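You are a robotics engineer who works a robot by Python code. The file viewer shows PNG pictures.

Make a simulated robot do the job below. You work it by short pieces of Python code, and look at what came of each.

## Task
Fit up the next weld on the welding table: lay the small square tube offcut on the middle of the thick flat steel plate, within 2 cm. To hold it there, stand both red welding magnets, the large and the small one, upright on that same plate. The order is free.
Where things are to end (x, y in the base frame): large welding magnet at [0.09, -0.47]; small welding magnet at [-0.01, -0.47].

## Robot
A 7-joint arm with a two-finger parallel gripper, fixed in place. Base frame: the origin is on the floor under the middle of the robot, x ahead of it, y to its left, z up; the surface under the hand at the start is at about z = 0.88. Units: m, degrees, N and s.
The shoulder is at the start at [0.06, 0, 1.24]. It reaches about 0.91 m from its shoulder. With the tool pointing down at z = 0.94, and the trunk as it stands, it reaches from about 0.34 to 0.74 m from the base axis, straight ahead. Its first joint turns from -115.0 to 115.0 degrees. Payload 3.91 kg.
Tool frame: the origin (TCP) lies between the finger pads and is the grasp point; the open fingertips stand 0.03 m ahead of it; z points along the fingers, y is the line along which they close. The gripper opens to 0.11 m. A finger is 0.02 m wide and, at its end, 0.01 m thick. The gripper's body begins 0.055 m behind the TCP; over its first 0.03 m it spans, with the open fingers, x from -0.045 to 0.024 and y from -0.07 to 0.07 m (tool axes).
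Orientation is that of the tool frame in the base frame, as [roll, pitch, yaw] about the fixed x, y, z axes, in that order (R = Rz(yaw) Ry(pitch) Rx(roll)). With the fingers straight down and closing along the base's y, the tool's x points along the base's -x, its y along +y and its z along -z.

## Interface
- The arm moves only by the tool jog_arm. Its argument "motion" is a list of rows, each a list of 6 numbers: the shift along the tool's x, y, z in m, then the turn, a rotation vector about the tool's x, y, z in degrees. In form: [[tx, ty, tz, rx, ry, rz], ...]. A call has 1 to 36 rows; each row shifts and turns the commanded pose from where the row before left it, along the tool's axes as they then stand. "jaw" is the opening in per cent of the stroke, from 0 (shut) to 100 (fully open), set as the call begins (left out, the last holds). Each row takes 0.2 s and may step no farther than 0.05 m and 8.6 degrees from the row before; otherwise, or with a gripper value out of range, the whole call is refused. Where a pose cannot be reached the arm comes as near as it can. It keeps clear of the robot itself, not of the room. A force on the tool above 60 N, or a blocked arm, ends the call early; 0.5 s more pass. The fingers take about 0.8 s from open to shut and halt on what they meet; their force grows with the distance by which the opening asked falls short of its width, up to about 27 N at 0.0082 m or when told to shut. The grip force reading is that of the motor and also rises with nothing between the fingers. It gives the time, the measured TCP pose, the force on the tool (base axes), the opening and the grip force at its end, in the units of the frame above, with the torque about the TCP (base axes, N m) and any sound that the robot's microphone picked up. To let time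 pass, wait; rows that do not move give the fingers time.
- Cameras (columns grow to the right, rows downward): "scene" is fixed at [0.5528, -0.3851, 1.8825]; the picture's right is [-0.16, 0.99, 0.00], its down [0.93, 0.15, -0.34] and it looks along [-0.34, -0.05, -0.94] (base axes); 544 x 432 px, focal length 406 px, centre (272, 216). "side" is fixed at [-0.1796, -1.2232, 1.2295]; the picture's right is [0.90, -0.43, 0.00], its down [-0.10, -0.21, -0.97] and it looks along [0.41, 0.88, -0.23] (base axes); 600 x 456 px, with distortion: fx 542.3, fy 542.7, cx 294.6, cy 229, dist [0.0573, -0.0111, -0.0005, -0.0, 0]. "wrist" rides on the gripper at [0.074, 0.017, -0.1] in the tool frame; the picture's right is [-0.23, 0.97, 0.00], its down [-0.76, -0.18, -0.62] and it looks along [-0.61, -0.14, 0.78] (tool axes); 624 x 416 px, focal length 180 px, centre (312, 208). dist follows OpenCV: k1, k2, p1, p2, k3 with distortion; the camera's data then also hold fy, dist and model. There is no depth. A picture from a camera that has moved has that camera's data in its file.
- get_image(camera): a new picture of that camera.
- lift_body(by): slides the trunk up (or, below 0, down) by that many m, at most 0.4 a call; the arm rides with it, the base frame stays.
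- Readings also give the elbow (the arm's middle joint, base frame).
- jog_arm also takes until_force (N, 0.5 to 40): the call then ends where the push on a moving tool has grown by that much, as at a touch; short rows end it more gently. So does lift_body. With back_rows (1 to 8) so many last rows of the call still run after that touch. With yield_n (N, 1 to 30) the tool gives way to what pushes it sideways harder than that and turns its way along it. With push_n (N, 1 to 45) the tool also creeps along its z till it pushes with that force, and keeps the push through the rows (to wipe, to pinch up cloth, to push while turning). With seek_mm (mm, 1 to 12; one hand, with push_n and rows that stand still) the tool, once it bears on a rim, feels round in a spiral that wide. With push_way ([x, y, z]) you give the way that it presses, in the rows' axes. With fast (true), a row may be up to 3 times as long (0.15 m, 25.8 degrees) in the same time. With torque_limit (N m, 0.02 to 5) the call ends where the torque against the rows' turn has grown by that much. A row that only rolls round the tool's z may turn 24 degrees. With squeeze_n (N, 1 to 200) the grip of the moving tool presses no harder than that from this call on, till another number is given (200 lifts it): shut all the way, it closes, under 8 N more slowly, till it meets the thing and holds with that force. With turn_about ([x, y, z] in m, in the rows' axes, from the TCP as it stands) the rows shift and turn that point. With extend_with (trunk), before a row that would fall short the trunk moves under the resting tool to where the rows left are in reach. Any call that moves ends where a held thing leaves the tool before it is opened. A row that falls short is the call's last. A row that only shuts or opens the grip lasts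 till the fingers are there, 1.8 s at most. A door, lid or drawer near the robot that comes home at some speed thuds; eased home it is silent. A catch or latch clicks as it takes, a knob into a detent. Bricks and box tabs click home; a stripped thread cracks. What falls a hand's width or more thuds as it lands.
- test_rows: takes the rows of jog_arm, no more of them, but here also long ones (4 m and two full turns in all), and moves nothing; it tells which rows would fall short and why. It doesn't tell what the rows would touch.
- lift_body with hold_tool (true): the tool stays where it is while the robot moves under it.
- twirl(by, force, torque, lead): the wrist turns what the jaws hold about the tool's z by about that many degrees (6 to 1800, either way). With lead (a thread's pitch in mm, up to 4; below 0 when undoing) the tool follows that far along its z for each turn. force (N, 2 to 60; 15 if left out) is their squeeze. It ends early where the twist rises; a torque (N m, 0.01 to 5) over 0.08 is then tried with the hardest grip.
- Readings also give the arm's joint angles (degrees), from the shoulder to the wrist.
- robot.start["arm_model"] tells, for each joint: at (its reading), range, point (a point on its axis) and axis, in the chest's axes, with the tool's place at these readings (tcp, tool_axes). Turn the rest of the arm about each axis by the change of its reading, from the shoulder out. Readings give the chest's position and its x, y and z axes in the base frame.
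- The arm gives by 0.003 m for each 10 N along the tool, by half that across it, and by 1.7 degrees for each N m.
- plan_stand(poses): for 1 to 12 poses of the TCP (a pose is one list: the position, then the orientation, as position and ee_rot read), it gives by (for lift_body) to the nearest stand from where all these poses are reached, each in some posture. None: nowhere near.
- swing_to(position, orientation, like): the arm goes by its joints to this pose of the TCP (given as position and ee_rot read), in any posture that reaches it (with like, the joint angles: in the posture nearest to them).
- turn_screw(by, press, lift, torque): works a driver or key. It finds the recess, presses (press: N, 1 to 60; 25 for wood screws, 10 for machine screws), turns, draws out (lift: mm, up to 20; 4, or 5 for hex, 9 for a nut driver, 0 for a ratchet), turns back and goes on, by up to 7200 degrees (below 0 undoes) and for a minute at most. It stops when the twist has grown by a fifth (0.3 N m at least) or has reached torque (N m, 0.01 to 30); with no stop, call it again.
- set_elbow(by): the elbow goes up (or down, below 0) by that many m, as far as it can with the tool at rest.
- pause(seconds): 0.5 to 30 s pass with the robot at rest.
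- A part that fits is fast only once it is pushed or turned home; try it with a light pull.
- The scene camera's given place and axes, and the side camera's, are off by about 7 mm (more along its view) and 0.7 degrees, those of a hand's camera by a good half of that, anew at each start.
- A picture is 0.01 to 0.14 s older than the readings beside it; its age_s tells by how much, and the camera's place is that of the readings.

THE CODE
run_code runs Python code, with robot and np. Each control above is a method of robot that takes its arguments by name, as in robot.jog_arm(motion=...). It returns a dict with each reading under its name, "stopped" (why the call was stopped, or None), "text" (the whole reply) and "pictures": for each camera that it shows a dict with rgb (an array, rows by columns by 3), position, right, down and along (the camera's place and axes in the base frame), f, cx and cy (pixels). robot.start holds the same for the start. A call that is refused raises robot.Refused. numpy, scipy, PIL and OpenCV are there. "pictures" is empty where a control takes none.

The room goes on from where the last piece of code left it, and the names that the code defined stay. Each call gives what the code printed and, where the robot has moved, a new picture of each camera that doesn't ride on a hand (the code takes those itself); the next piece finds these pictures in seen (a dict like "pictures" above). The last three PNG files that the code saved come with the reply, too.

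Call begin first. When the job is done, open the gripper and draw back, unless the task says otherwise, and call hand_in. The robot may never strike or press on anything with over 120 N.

Request:
begin()

```text
The code runs in /workdir/runs/start0.
t: 0.0
position: [-0.0341, -0.4603, 1.1613]
ee_rot: [-180.0, -0.1, -180.0]
ft_force: [0.0, 0.0, 0.4]
ft_torque: [-0.01, -0.03, 0.02]
width: 0.1098
finger_force: 0.0
joint angles: [89.2, 30.1, -16.6, 106.0, 11.6, 45.6, -111.8]
elbow: [0.0531, -0.2262, 1.5603]
trunk travel left (down, up): [-0.825, 0.165]
chest position: [0.0001, -0.0007, 1.2399]
chest axes: [[1.0, 0.0001, -0.0001], [-0.0001, 1.0, 0.0001], [0.0001, -0.0001, 1.0]]
at 0 s; pictures: scene, side
```

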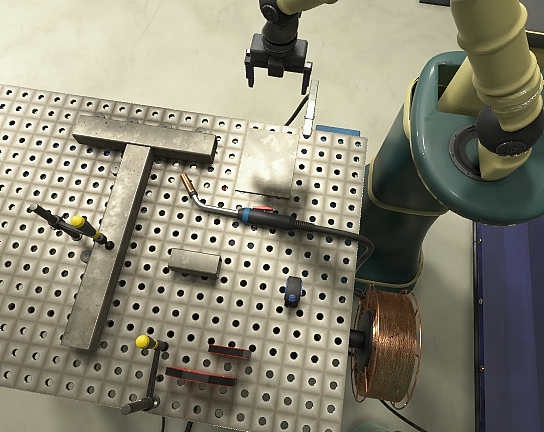

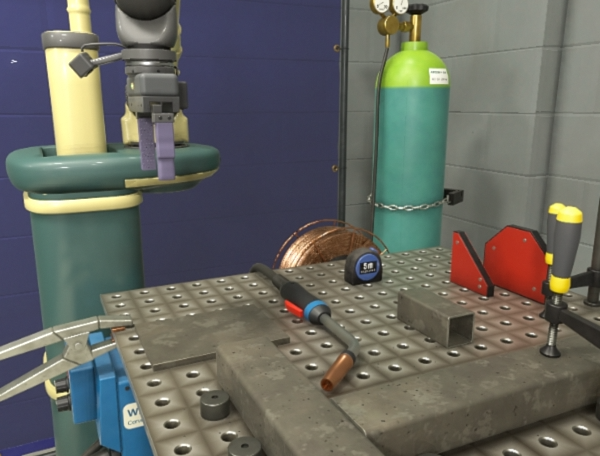

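```python
from PIL import Image
import cv2
print({k:v for k,v in robot.start.items() if k not in('pictures',)})
for c in ['scene','side','wrist']:
    r=robot.get_image(camera=c)
    print(r.keys())
    p=r['pictures'][c]
    print({k:v for k,v in p.items() if k!='rgb'})
    im=Image.fromarray(p['rgb']); im=im.resize((im.width*2+im.width//2,im.height*2+im.height//2),Image.LANCZOS); im.save(c+'.png')
```

```text
{'stopped': None, 'text': 't: 0.0\nposition: [-0.0341, -0.4603, 1.1613]\nee_rot: [-180.0, -0.1, -180.0]\nft_force: [0.0, 0.0, 0.4]\nft_torque: [-0.01, -0.03, 0.02]\nwidth: 0.1098\nfinger_force: 0.0\njoint angles: [89.2, 30.1, -16.6, 106.0, 11.6, 45.6, -111.8]\nelbow: [0.0531, -0.2262, 1.5603]\ntrunk travel left (down, up): [-0.825, 0.165]\nchest position: [0.0001, -0.0007, 1.2399]\nchest axes: [[1.0, 0.0001, -0.0001], [-0.0001, 1.0, 0.0001], [0.0001, -0.0001, 1.0]]', 't': 0.0, 'position': [-0.0341, -0.4603, 1.1613], 'ee_rot': [-180.0, -0.1, -180.0], 'ft_force': [0.0, 0.0, 0.4], 'ft_torque': [-0.01, -0.03, 0.02], 'width': 0.1098, 'finger_force': 0.0, 'joint angles': [89.2, 30.1, -16.6, 106.0, 11.6, 45.6, -111.8], 'elbow': [0.0531, -0.2262, 1.5603], 'trunk travel left (down, up)': [-0.825, 0.165], 'chest position': [0.0001, -0.0007, 1.2399], 'chest axes': [[1.0, 0.0001, -0.0001], [-0.0001, 1.0, 0.0001], [0.0001, -0.0001, 1.0]], 'arm_model': {'at': [89.21, 30.11, -16.65, 105.95, 11.55, 45.58, -111.83], 'range': [[-112.0, 112.0], [-18.0, 155.0], [-147.0, 147.0], [2.0, 147.0], [-164.0, 164.0], [-115.0, 115.0], [-172.0, 172.0]], 'point': [[0.0599, 0.0001, -0.0998], [0.0599, 0.0001, 0.0002], [0.0607, -0.0584, 0.101], [0.0523, -0.226, 0.3183], [0.0231, -0.3188, 0.2747], [-0.0333, -0.4592, 0.1265], [-0.0333, -0.4592, 0.0565]], 'axis': [[0.0001, -0.0001, -1.0], [0.9999, 0.0138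, 0.0001], [0.0069, -0.5016, 0.8651], [0.9614, -0.2346, -0.1437], [-0.2663, -0.6627, -0.6999], [0.9281, -0.3722, -0.0007], [-0.0006, 0.0002, -1.0]], 'slides': [False, False, False, False, False, False, False], 'tcp': [-0.0334, -0.4591, -0.0785], 'tool_axes': [[-1.0, 0.0004, 0.0006], [0.0004, 1.0, 0.0002], [-0.0006, 0.0002, -1.0]]}}
dict_keys(['stopped', 'text', 'taken', 'pictures'])
{'position': array([ 0.5528, -0.3851,  1.8825]), 'right': array([-0.156 ,  0.9878,  0.    ]), 'down': array([ 0.9271,  0.1464, -0.345 ]), 'along': array([-0.3407, -0.0538, -0.9386]), 'f': 405.8, 'cx': 272.0, 'cy': 216.0, 'age_s': 0.05}
dict_keys(['stopped', 'text', 'taken', 'pictures'])
{'position': array([-0.1796, -1.2232,  1.2295]), 'right': array([ 0.9047, -0.4261,  0.    ]), 'down': array([-0.0981, -0.2083, -0.9731]), 'along': array([ 0.4147,  0.8803, -0.2303]), 'f': 542.3, 'cx': 294.6, 'cy': 229.0, 'fy': 542.7, 'dist': array([ 0.0573, -0.0111, -0.0005, -0.    ,  0.    ]), 'model': 'radial', 'age_s': 0.053}
dict_keys(['stopped', 'text', 'taken', 'pictures'])
{'position': array([-0.1068, -0.4405,  1.2615]), 'right': array([ 0.2276,  0.9738, -0.    ]), 'down': array([ 0.7627, -0.1783,  0.6218]), 'along': array([ 0.6055, -0.1415, -0.7833]), 'f': 179.5, 'cx': 312.0, 'cy': 208.0, 'age_s': 0.026}
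at 0 s; pictures: scene.png, side.png, wrist.png
```

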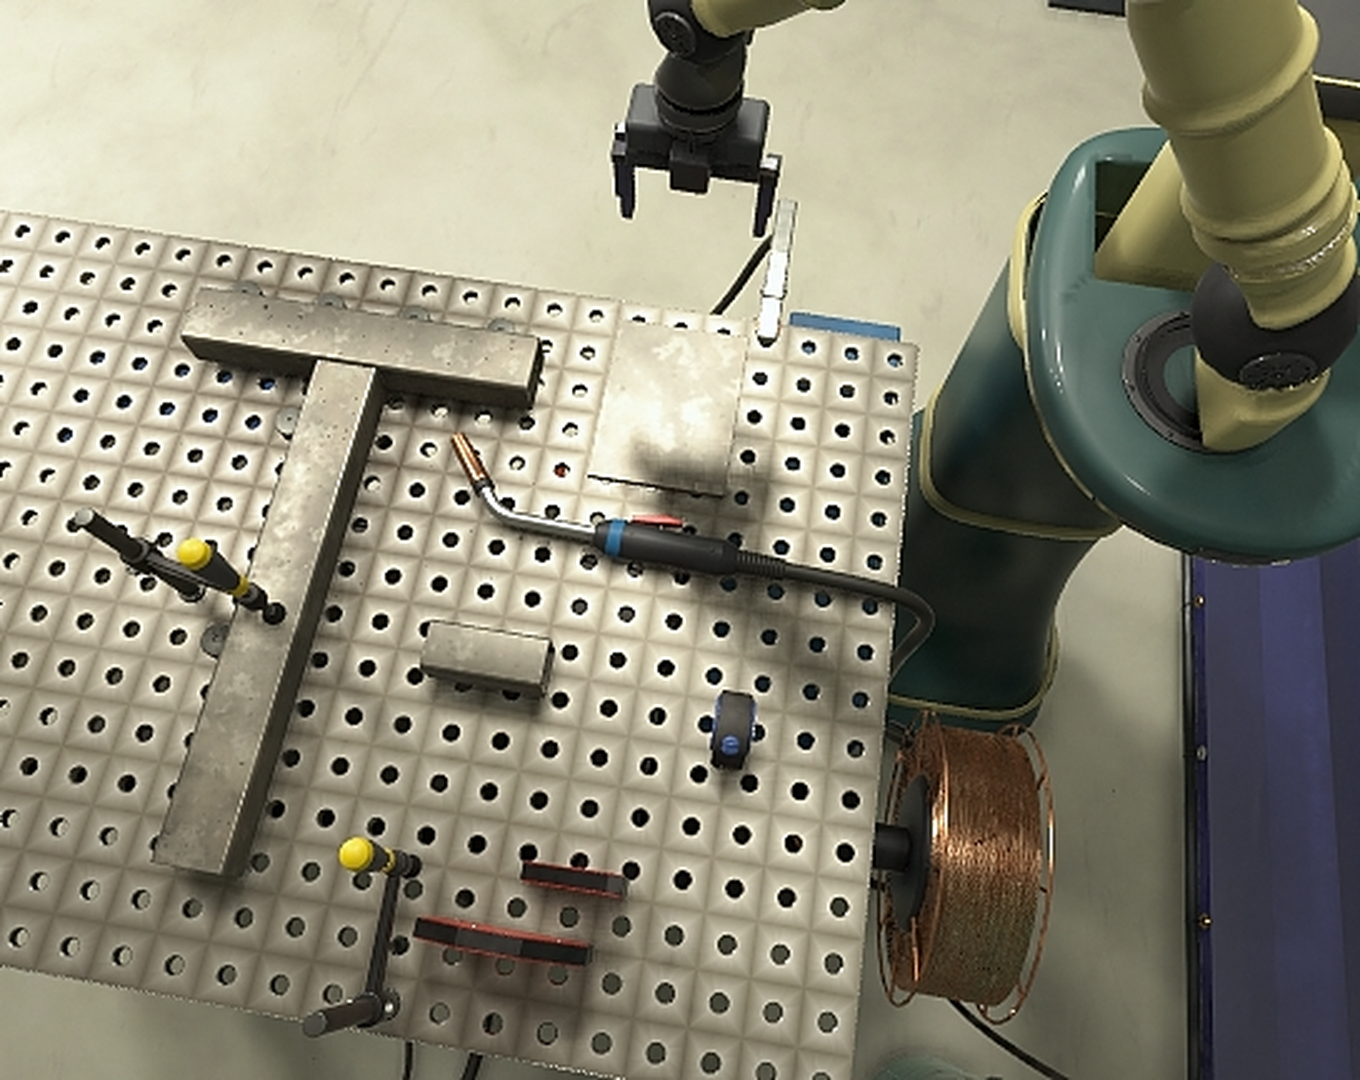

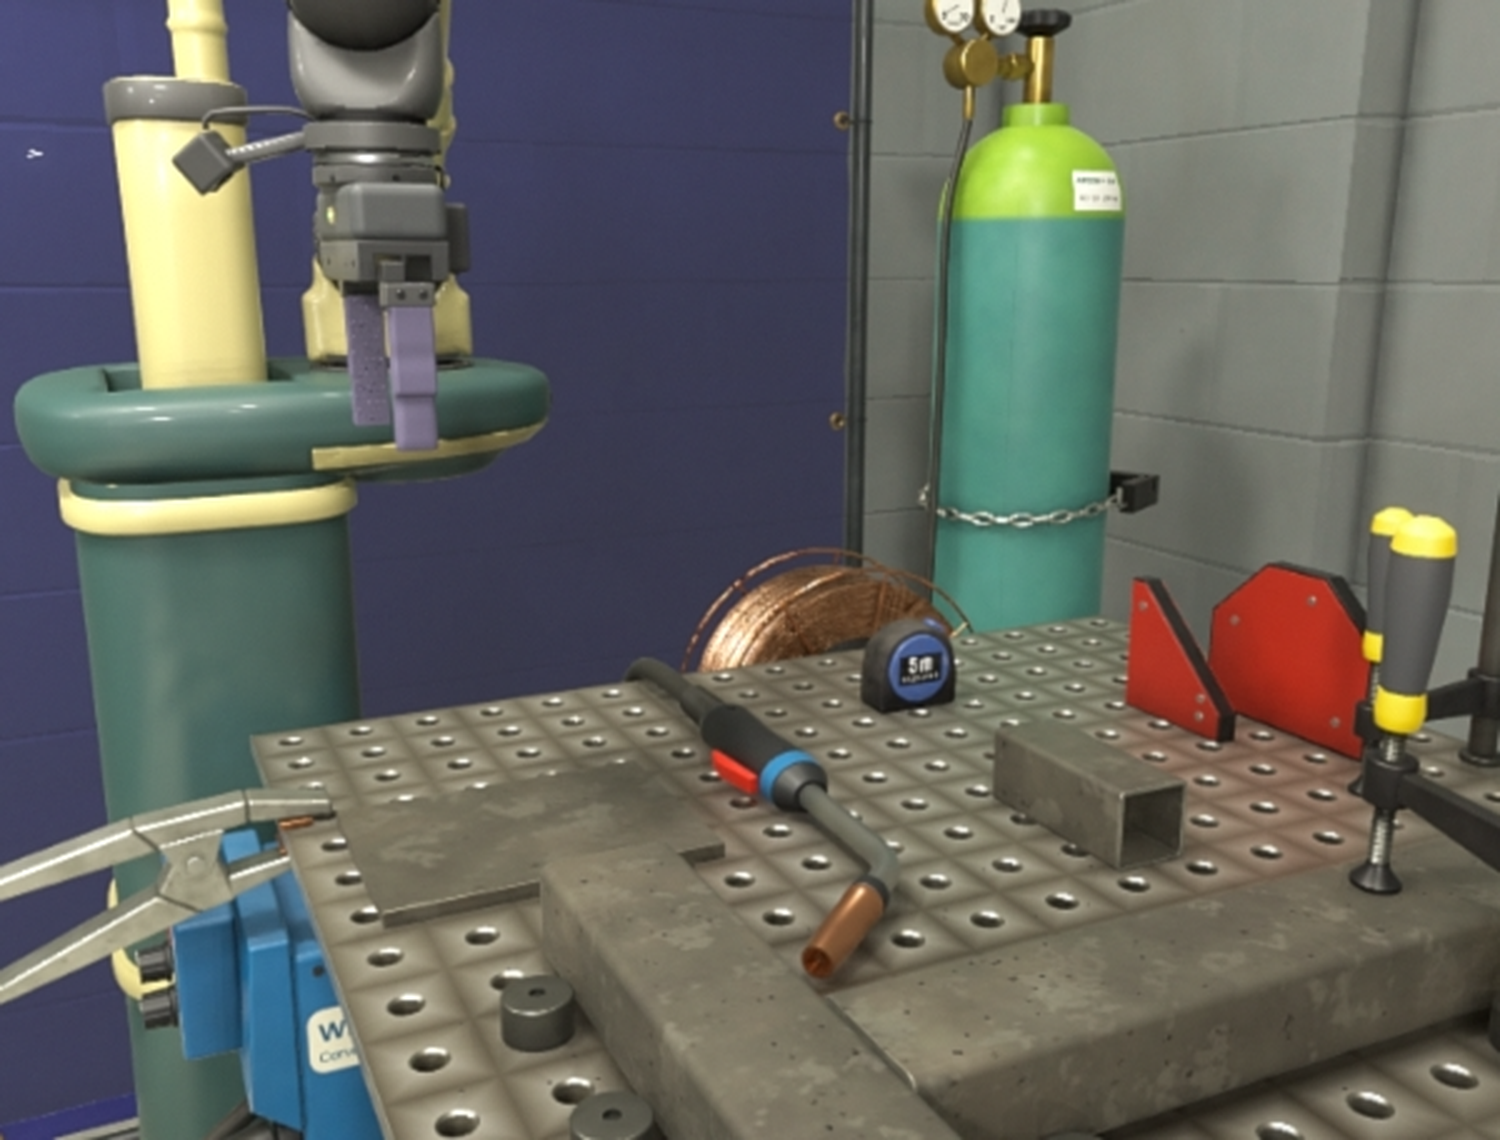

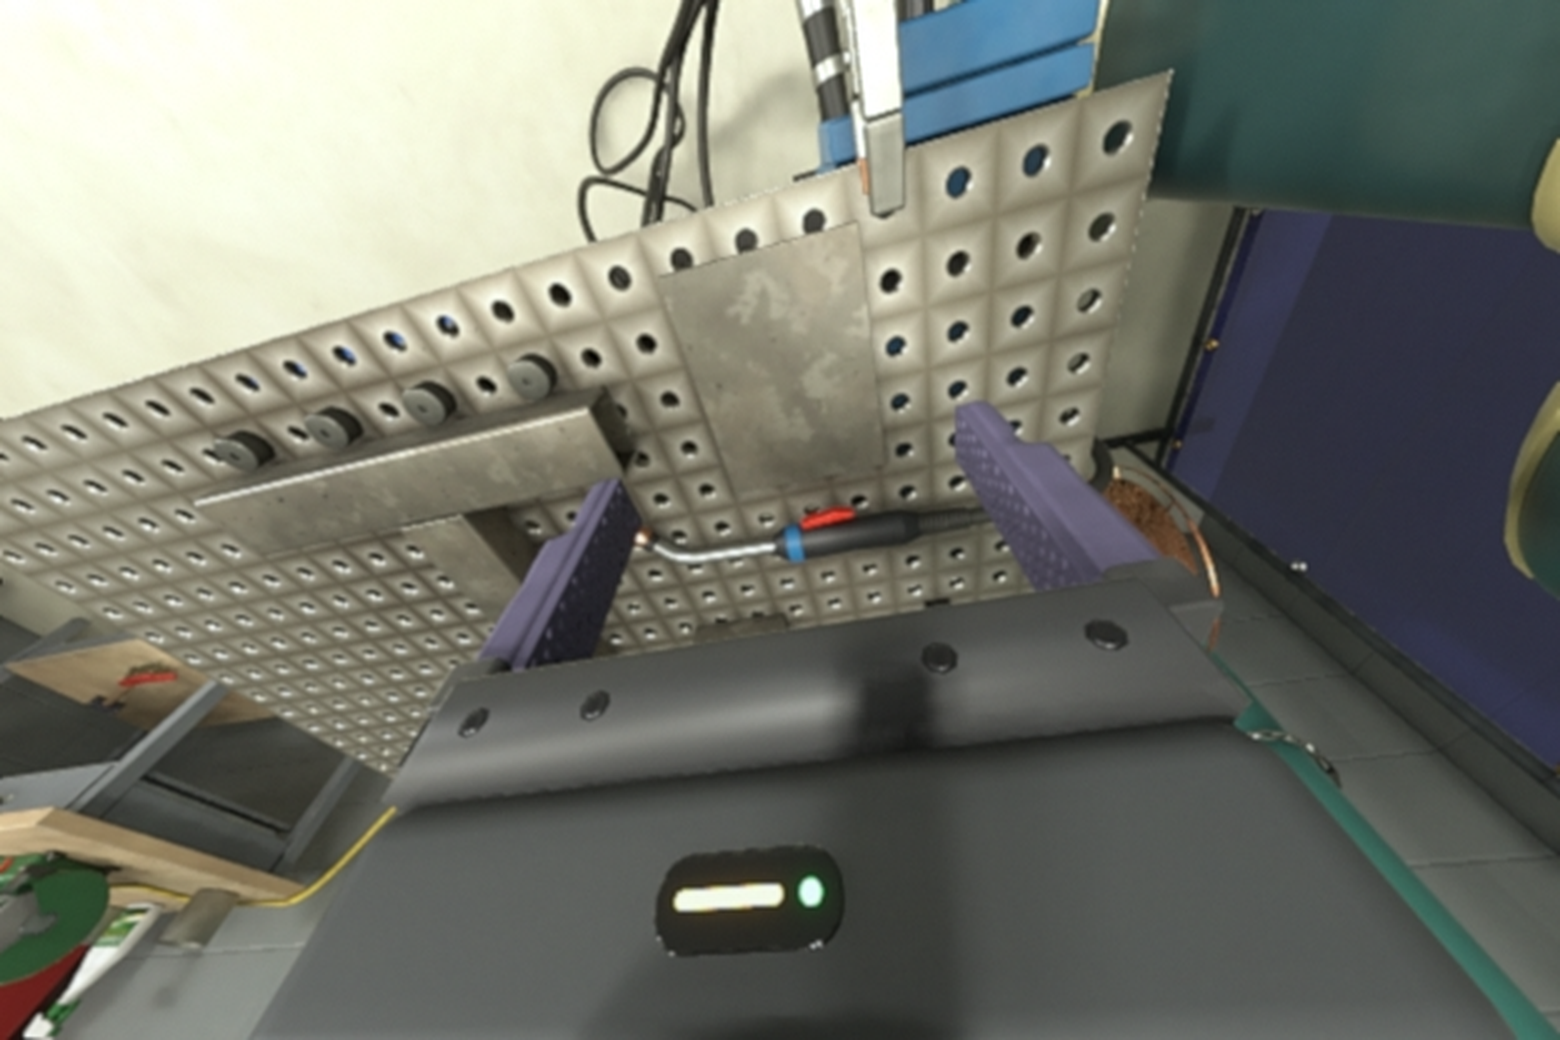

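```python
from scipy.spatial.transform import Rotation as Rot
P0={c:robot.get_image(camera=c)['pictures'][c] for c in ['scene','side','wrist']}
def ray(p,u,v):
    x=(u-p['cx'])/p['f']; y=(v-p['cy'])/p.get('fy',p['f'])
    if 'dist' in p:
        K=np.array([[p['f'],0,p['cx']],[0,p['fy'],p['cy']],[0,0,1]])
        x,y=cv2.undistortPoints(np.array([[[u,v]]],float),K,np.array(p['dist']))[0,0]
    d=np.array(p['along'])+x*np.array(p['right'])+y*np.array(p['down'])
    return np.array(p['position']),d/np.linalg.norm(d)
def bp(p,u,v,z):
    o,d=ray(p,u,v); return o+d*(z-o[2])/d[2]
def proj(p,X):
    d=np.array(X)-p['position']; z=d@p['along']; x=d@p['right']/z; y=d@p['down']/z
    if 'dist' in p:
        k=p['dist']; r2=x*x+y*y; s=1+k[0]*r2+k[1]*r2*r2
        x,y=x*s+2*k[2]*x*y+k[3]*(r2+2*x*x), y*s+k[2]*(r2+2*y*y)+2*k[3]*x*y
    return np.array([p['cx']+p['f']*x,p['cy']+p.get('fy',p['f'])*y])
def tri(*obs):
    A=np.zeros((3,3));b=np.zeros(3);R=[]
    for p,u,v in obs:
        o,d=ray(p,u,v);M=np.eye(3)-np.outer(d,d);A+=M;b+=M@o;R.append((o,M))
    X=np.linalg.solve(A,b); return X,[np.linalg.norm(M@(X-o)) for o,M in R]
np.set_printoptions(precision=4,suppress=True)
def s(u): return (u+0.5)/2.5-0.5
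sc,sd,wr=P0['scene'],P0['side'],P0['wrist']
print('plate scene',[bp(sc,s(u),s(v),0.89) for u,v in [(621,322),(747,336),(724,492),(588,476)]])
print('plate wrist',[bp(wr,s(u),s(v),0.89) for u,v in [(658,276),(857,223),(885,466),(737,497)]])
print('plate side',[bp(sd,s(u),s(v),0.89) for u,v in [(385,913),(337,812),(640,762),(724,845)]])
print('tube scene',[bp(sc,s(u),s(v),0.925) for u,v in [(429,621),(552,637),(544,682),(421,667)]])
print('tube', tri((sc,s(429),s(621)),(sd,s(1119),s(793))), tri((sc,s(421),s(667)),(sd,s(1185),s(783))), tri((sc,s(552),s(637)),(sd,s(995),s(728))))
print('small', tri((sc,s(622),s(882)),(sd,s(1135),s(577))), tri((sc,s(524),s(866)),(sd,s(1220),s(715))))
print('large', tri((sc,s(516),s(942)),(sd,s(1272),s(563))), tri((sc,s(470),s(934)),(sd,s(1325),s(575))), tri((sc,s(590),s(950)),(sd,s(1212),s(606))))
print('clamp',tri((sc,s(355),s(853)),(sd,s(1393),s(515))),tri((sc,s(194),s(553)),(sd,s(1425),s(525))))
def crop(p,box,k,name):
    im=Image.fromarray(p['rgb']).crop(box); im.resize((im.width*k,im.height*k),Image.BICUBIC).save(name)
crop(sc,(120,320,270,420),8,'a.png'); crop(sd,(430,190,600,360),7,'b.png')
```

```text
plate scene [array([-0.0575, -0.55  ,  0.89  ]), array([-0.0617, -0.4066,  0.89  ]), array([ 0.1309, -0.4053,  0.89  ]), array([ 0.1353, -0.5513,  0.89  ])]
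plate wrist [array([-0.0647, -0.5433,  0.89  ]), array([-0.0639, -0.3963,  0.89  ]), array([ 0.1376, -0.3945,  0.89  ]), array([ 0.1403, -0.5438,  0.89  ])]
plate side [array([-0.0669, -0.5487,  0.89  ]), array([-0.0676, -0.4019,  0.89  ]), array([ 0.1327, -0.4041,  0.89  ]), array([ 0.1291, -0.5497,  0.89  ])]
tube scene [array([ 0.3261, -0.6699,  0.925 ]), array([ 0.3232, -0.548 ,  0.925 ]), array([ 0.3678, -0.5467,  0.925 ]), array([ 0.372 , -0.6665,  0.925 ])]
tube (array([ 0.3251, -0.6656,  0.9316]), [np.float64(0.0035403990153813547), np.float64(0.0035403990153813625)]) (array([ 0.3718, -0.6642,  0.9295]), [np.float64(0.001460984920337574), np.float64(0.0014609849203377073)]) (array([ 0.3238, -0.5462,  0.9315]), [np.float64(0.0012128799618415682), np.float64(0.0012128799618416066)])
small (array([ 0.5332, -0.4352,  0.9857]), [np.float64(0.0036333314595616627), np.float64(0.003633331459561455)]) (array([ 0.5325, -0.5314,  0.9051]), [np.float64(0.003168801983616305), np.float64(0.0031688019836162056)])
large (array([ 0.5923, -0.51  ,  1.0068]), [np.float64(0.00330512502236431), np.float64(0.0033051250223644657)]) (array([ 0.5947, -0.5506,  1.006 ]), [np.float64(0.00020273101359037857), np.float64(0.00020273101359034887)]) (array([ 0.5917, -0.4547,  0.961 ]), [np.float64(0.0020597095413175375), np.float64(0.002059709541317556)])
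clamp (array([ 0.548 , -0.6383,  1.0681]), [np.float64(0.0010442153696670047), np.float64(0.001044215369667038)]) (array([ 0.3448, -0.8162,  1.111 ]), [np.float64(0.0007511230854244344), np.float64(0.000751123085424217)])
at 0 s; pictures: a.png, b.png
```

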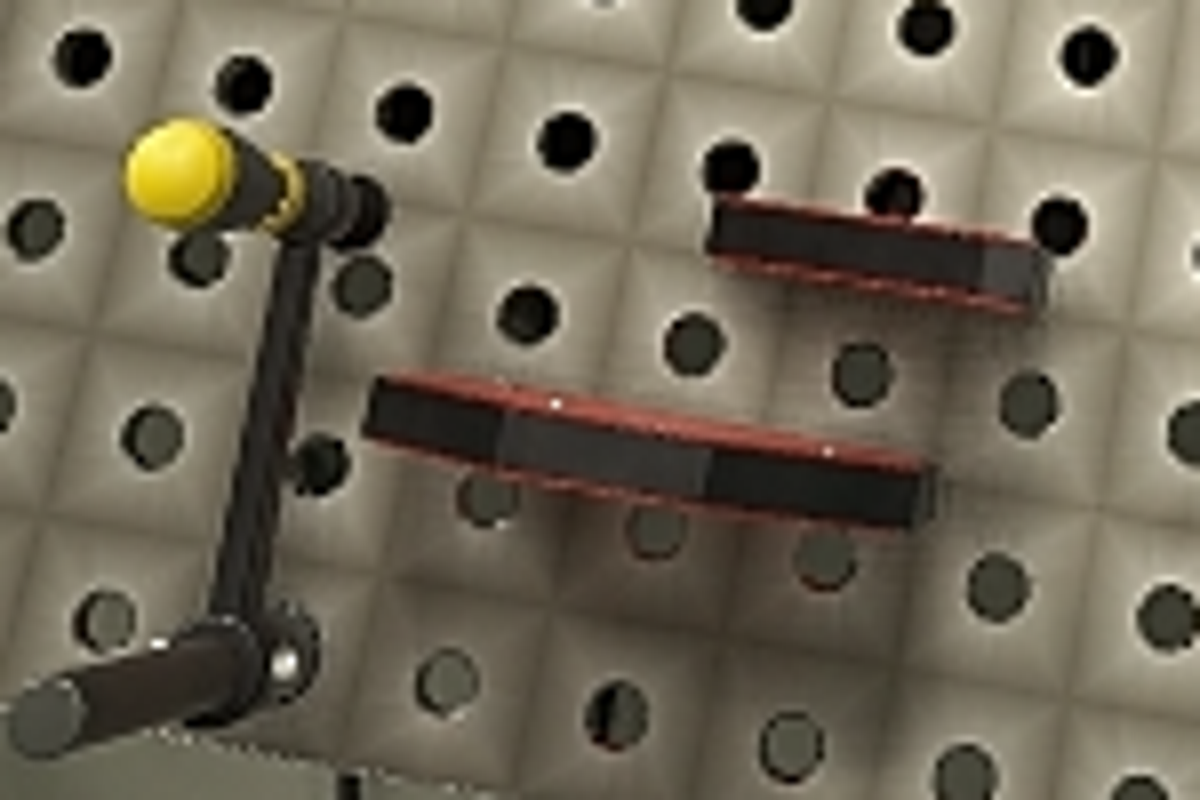

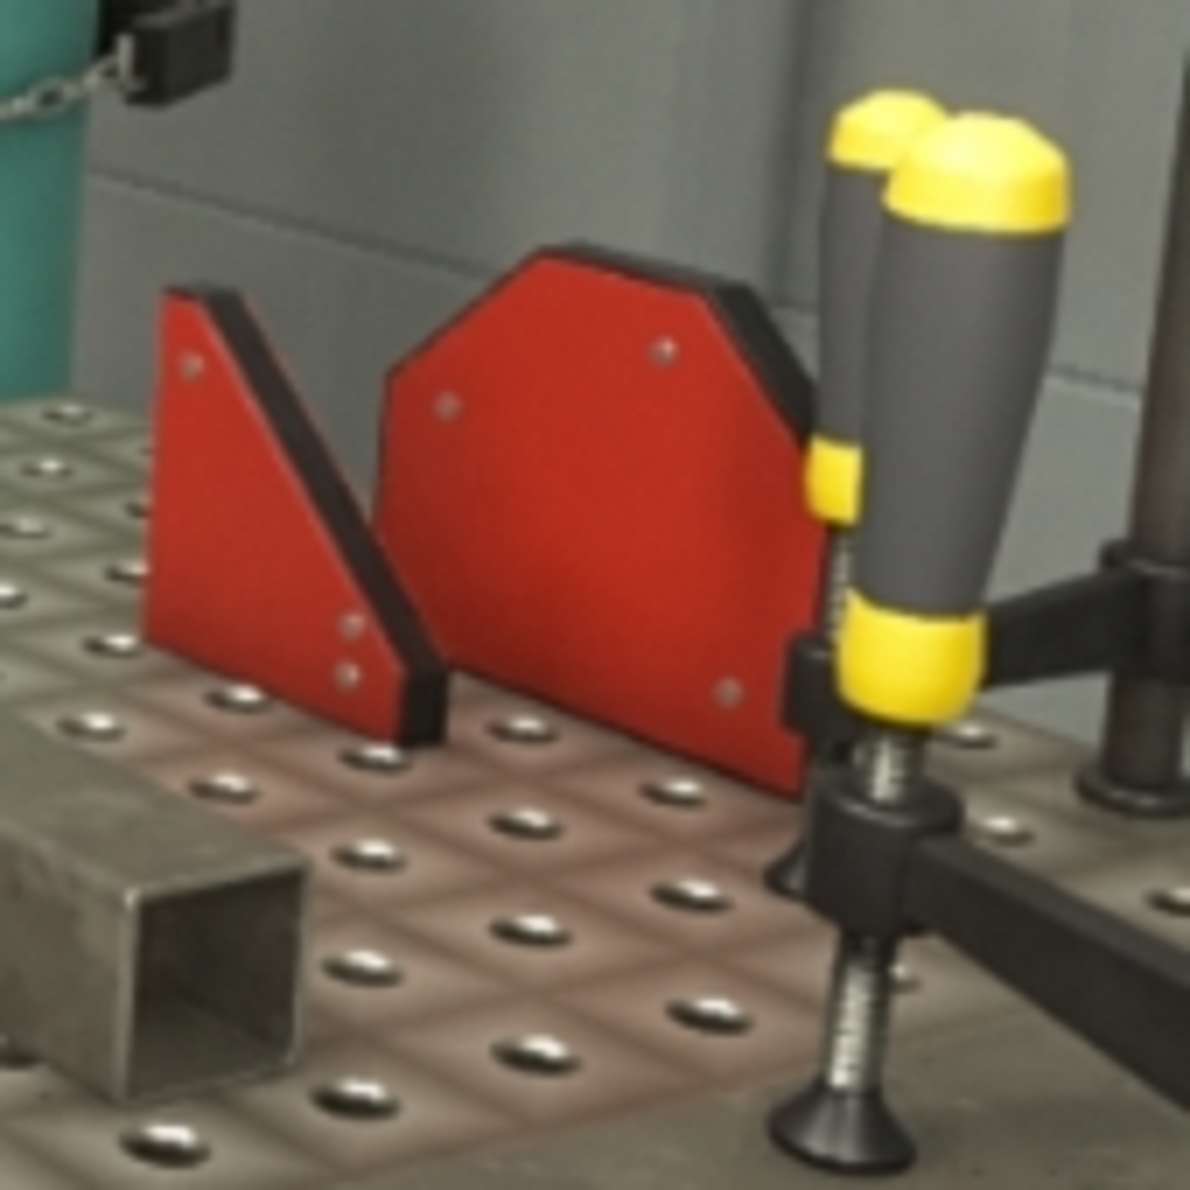

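```python
last=dict(robot.start)
def Rof(r): return Rot.from_euler('xyz',r['ee_rot'],degrees=True)
def show(r):
    print('t',r['t'],'pos',r['position'],'rot',r['ee_rot'],'F',r['ft_force'],'T',r['ft_torque'],'w',r['width'],'gf',r['finger_force'],'stop',r['stopped'])
    print('   q',r['joint angles'],'elbow',r['elbow'],'chest',r['chest position'][2], {k:v for k,v in r.items() if 'sound' in k or 'heard' in k})
def rows_between(p0,R0,p1,R1,step=0.03,astep=6):
    p0=np.array(p0,float);p1=np.array(p1,float)
    rv=(R0.inv()*R1).as_rotvec()
    n=max(1,int(np.ceil(max(np.linalg.norm(p1-p0)/step,np.degrees(np.linalg.norm(rv))/astep))))
    rows=[]
    for i in range(n):
        Ri=R0*Rot.from_rotvec(rv*i/n)
        rows.append(list(map(float,np.r_[Ri.inv().apply((p1-p0)/n),np.degrees(rv/n)])))
    return rows
def jog(rows,quiet=False,**kw):
    global last
    r=robot.jog_arm(motion=rows,**kw); last=r
    if not quiet: show(r)
    return r
def goto(p,R=None,step=0.03,astep=6,quiet=False,**kw):
    R0=Rof(last); R=R0 if R is None else R
    rows=rows_between(last['position'],R0,p,R,step,astep)
    for i in range(0,len(rows),36):
        r=jog(rows[i:i+36],quiet=quiet,**kw)
        if r['stopped']: break
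    return r
def ori(tilt,cam=+1,yaw=0):
    # closing along base x; fingers lean toward -y by tilt; cam=+1: camera on the +y side
    t=np.radians(tilt); z=np.array([0,-np.sin(t),-np.cos(t)]); x=cam*np.array([0,np.cos(t),-np.sin(t)]); y=np.cross(z,x)
    return Rot.from_euler('z',yaw,degrees=True)*Rot.from_matrix(np.c_[x,y,z])
def pose(p,R): return [float(a) for a in np.r_[p,R.as_euler('xyz',degrees=True)]]
def test(ws):
    p,R=last['position'],Rof(last); rows=[]
    for p1,R1 in ws:
        rows+=rows_between(p,R,p1,R1,0.12,25); p,R=p1,R1
    print(len(rows),robot.test_rows(motion=rows)['text'])
for cam in (1,-1):
  for tilt in (0,15,30,40):
    R=ori(tilt,cam)
    out=[]
    for nm,p in [('tube',[0.348,-0.606,0.92]),('tubeP',[0.037,-0.473,0.93]),('L',[0.594,-0.52,0.975]),('S',[0.533,-0.455,0.96]),('LP',[0.09,-0.46,0.98]),('SP',[-0.01,-0.44,0.97])]:
        try: r=robot.plan_stand(poses=[pose(p,R)]); out.append((nm,r['text'][:60]))
        except Exception as e: out.append((nm,str(e)[:60]))
    print(cam,tilt,out)
```

```text
1 0 [('tube', 'by: None'), ('tubeP', 'by: 0.0'), ('L', 'by: None'), ('S', 'by: 0.0'), ('LP', 'by: 0.0'), ('SP', 'by: 0.0')]
1 15 [('tube', 'by: -0.1'), ('tubeP', 'by: 0.0'), ('L', 'by: None'), ('S', 'by: 0.0'), ('LP', 'by: 0.0'), ('SP', 'by: 0.0')]
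1 30 [('tube', 'by: -0.1'), ('tubeP', 'by: 0.0'), ('L', 'by: None'), ('S', 'by: -0.1'), ('LP', 'by: 0.0'), ('SP', 'by: 0.0')]
1 40 [('tube', 'by: -0.1'), ('tubeP', 'by: 0.0'), ('L', 'by: -0.1'), ('S', 'by: -0.1'), ('LP', 'by: 0.0'), ('SP', 'by: 0.0')]
-1 0 [('tube', 'by: None'), ('tubeP', 'by: 0.0'), ('L', 'by: None'), ('S', 'by: 0.0'), ('LP', 'by: 0.0'), ('SP', 'by: 0.0')]
-1 15 [('tube', 'by: -0.1'), ('tubeP', 'by: 0.0'), ('L', 'by: None'), ('S', 'by: 0.0'), ('LP', 'by: 0.0'), ('SP', 'by: 0.0')]
-1 30 [('tube', 'by: -0.1'), ('tubeP', 'by: 0.0'), ('L', 'by: None'), ('S', 'by: -0.1'), ('LP', 'by: 0.0'), ('SP', 'by: 0.0')]
-1 40 [('tube', 'by: -0.1'), ('tubeP', 'by: 0.0'), ('L', 'by: -0.1'), ('S', 'by: -0.1'), ('LP', 'by: 0.0'), ('SP', 'by: 0.0')]
at 0 s; pictures: scene, side
```

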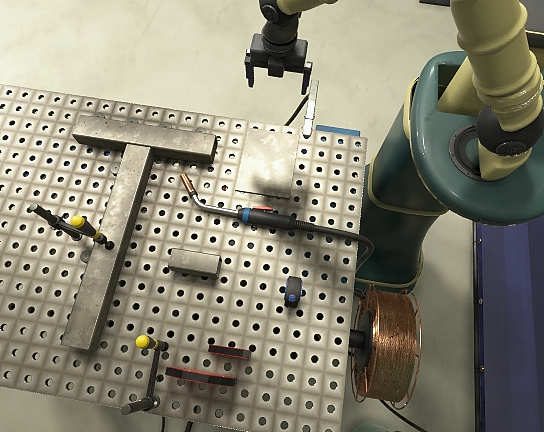

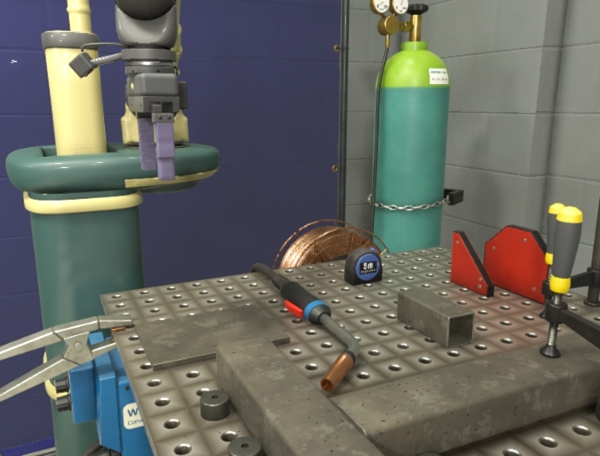

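```python
W=[]
def snap(name=None,k=2.5):
    p=robot.get_image(camera='wrist')['pictures']['wrist']; p['tcp']=np.array(last['position']); p['R']=Rof(last); W.append(p)
    if name:
        im=Image.fromarray(p['rgb']); im.resize((int(im.width*k),int(im.height*k)),Image.LANCZOS).save(name)
    return p
snap()
test([([0.04,-0.47,1.12],ori(0))])
goto([0.04,-0.47,1.12],ori(0))
snap('w1.png')
r=robot.lift_body(by=-0.1,hold_tool=True); last=r; show(r)
test([([0.33,-0.52,1.10],ori(15)),([0.348,-0.606,0.92],ori(15))])
```

```text
4 every row is in reach
t 3.7 pos [0.0412, -0.4691, 1.1184] rot [-180.0, -0.1, 90.1] F [-0.2, -0.5, 0.1] T [0.0, -0.03, -0.01] w 0.1098 gf 0.1 stop None
   q [66.2, 38.6, -36.6, 107.9, 31.9, 44.3, -30.4] elbow [0.1492, -0.2509, 1.5238] chest 1.2399 {}
t 5.8 pos [0.0401, -0.4686, 1.1188] rot [-180.0, -0.1, 90.2] F [0.2, 0.4, -0.3] T [-0.02, 0.02, 0.01] w 0.1098 gf 0.0 stop None
   q [60.9, 30.5, -44.2, 101.6, 24.4, 58.1, -24.5] elbow [0.1451, -0.201, 1.4599] chest 1.1399 {}
5 every row is in reach
at 6 s; pictures: scene, side, w1.png
```

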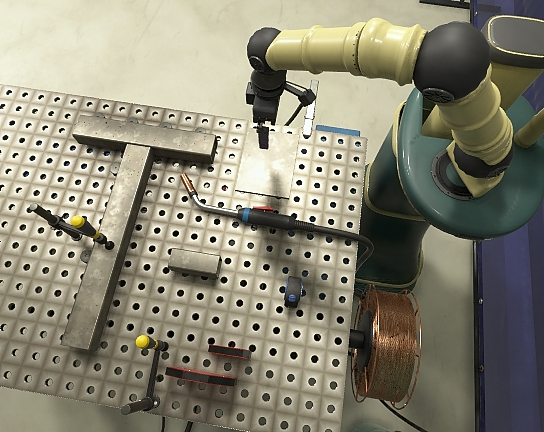

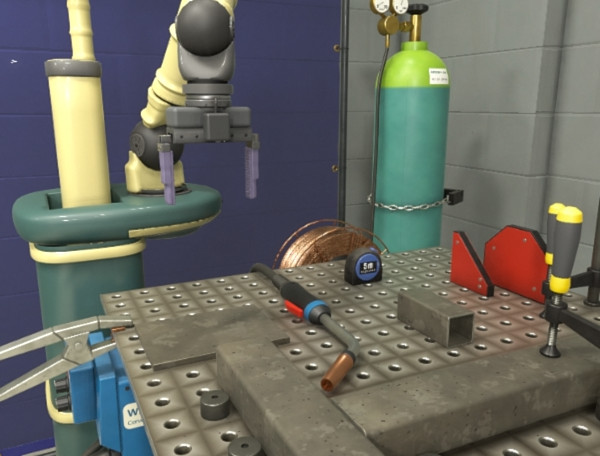

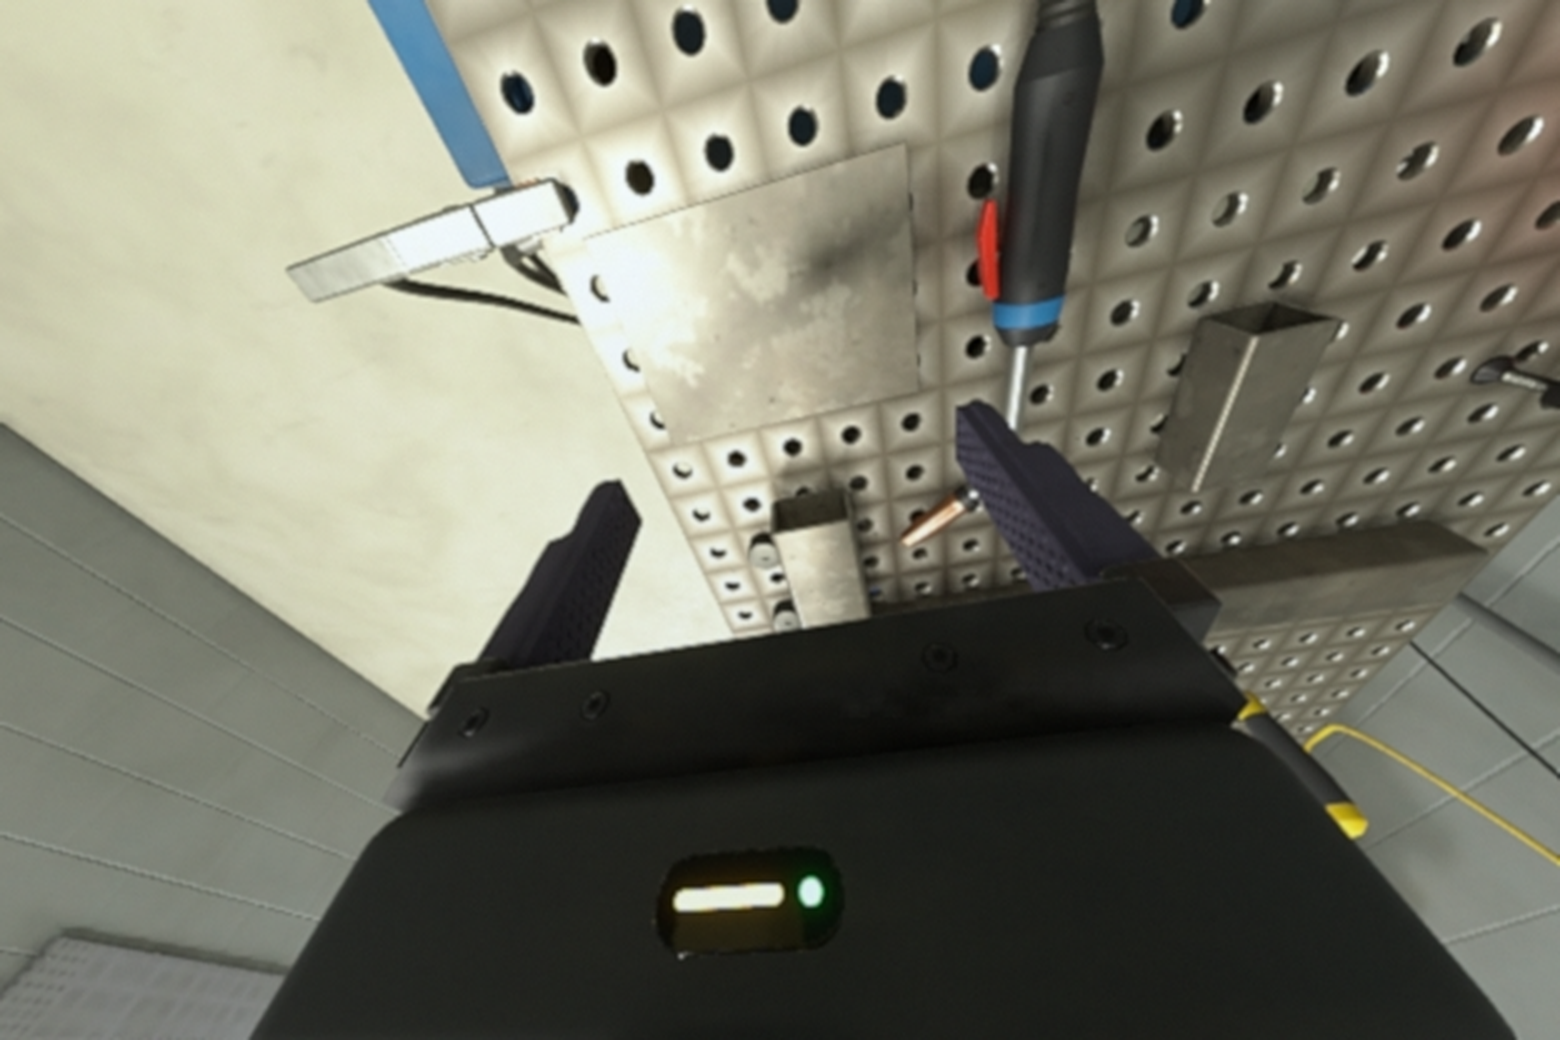

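```python
goto([0.04,-0.47,1.0],ori(0)); snap('w2.png')
goto([0.04,-0.47,1.08],ori(0),quiet=True)
goto([0.348,-0.54,1.08],ori(0)); snap('w3.png')
test([([0.53,-0.40,1.10],ori(0))])
goto([0.53,-0.40,1.10],ori(0)); snap('w4.png')
```

```text
t 7.1 pos [0.0409, -0.4686, 1.001] rot [-179.9, 0.1, 89.5] F [0.1, -0.2, -0.9] T [0.0, -0.03, 0.01] w 0.1098 gf 0.0 stop None
   q [67.0, 40.4, -35.5, 108.3, 34.1, 42.2, -31.8] elbow [0.1449, -0.2623, 1.416] chest 1.14 {}
t 10.7 pos [0.347, -0.5401, 1.0808] rot [179.8, -0.1, 90.1] F [0.0, 0.1, 0.2] T [0.02, -0.03, 0.0] w 0.1098 gf 0.0 stop None
   q [43.7, 51.9, -38.2, 66.5, 31.0, 71.3, 9.4] elbow [0.281, -0.2409, 1.3567] chest 1.1398 {}
2 every row is in reach
t 12.8 pos [0.5292, -0.4006, 1.0991] rot [180.0, 0.0, 90.2] F [-0.3, 1.6, 0.3] T [0.03, 0.02, 0.01] w 0.1098 gf 0.1 stop None
   q [22.4, 52.1, -39.7, 63.0, 31.5, 74.7, 31.3] elbow [0.3503, -0.1454, 1.354] chest 1.1401 {}
at 13 s; pictures: scene, side, w2.png, w3.png, w4.png
```

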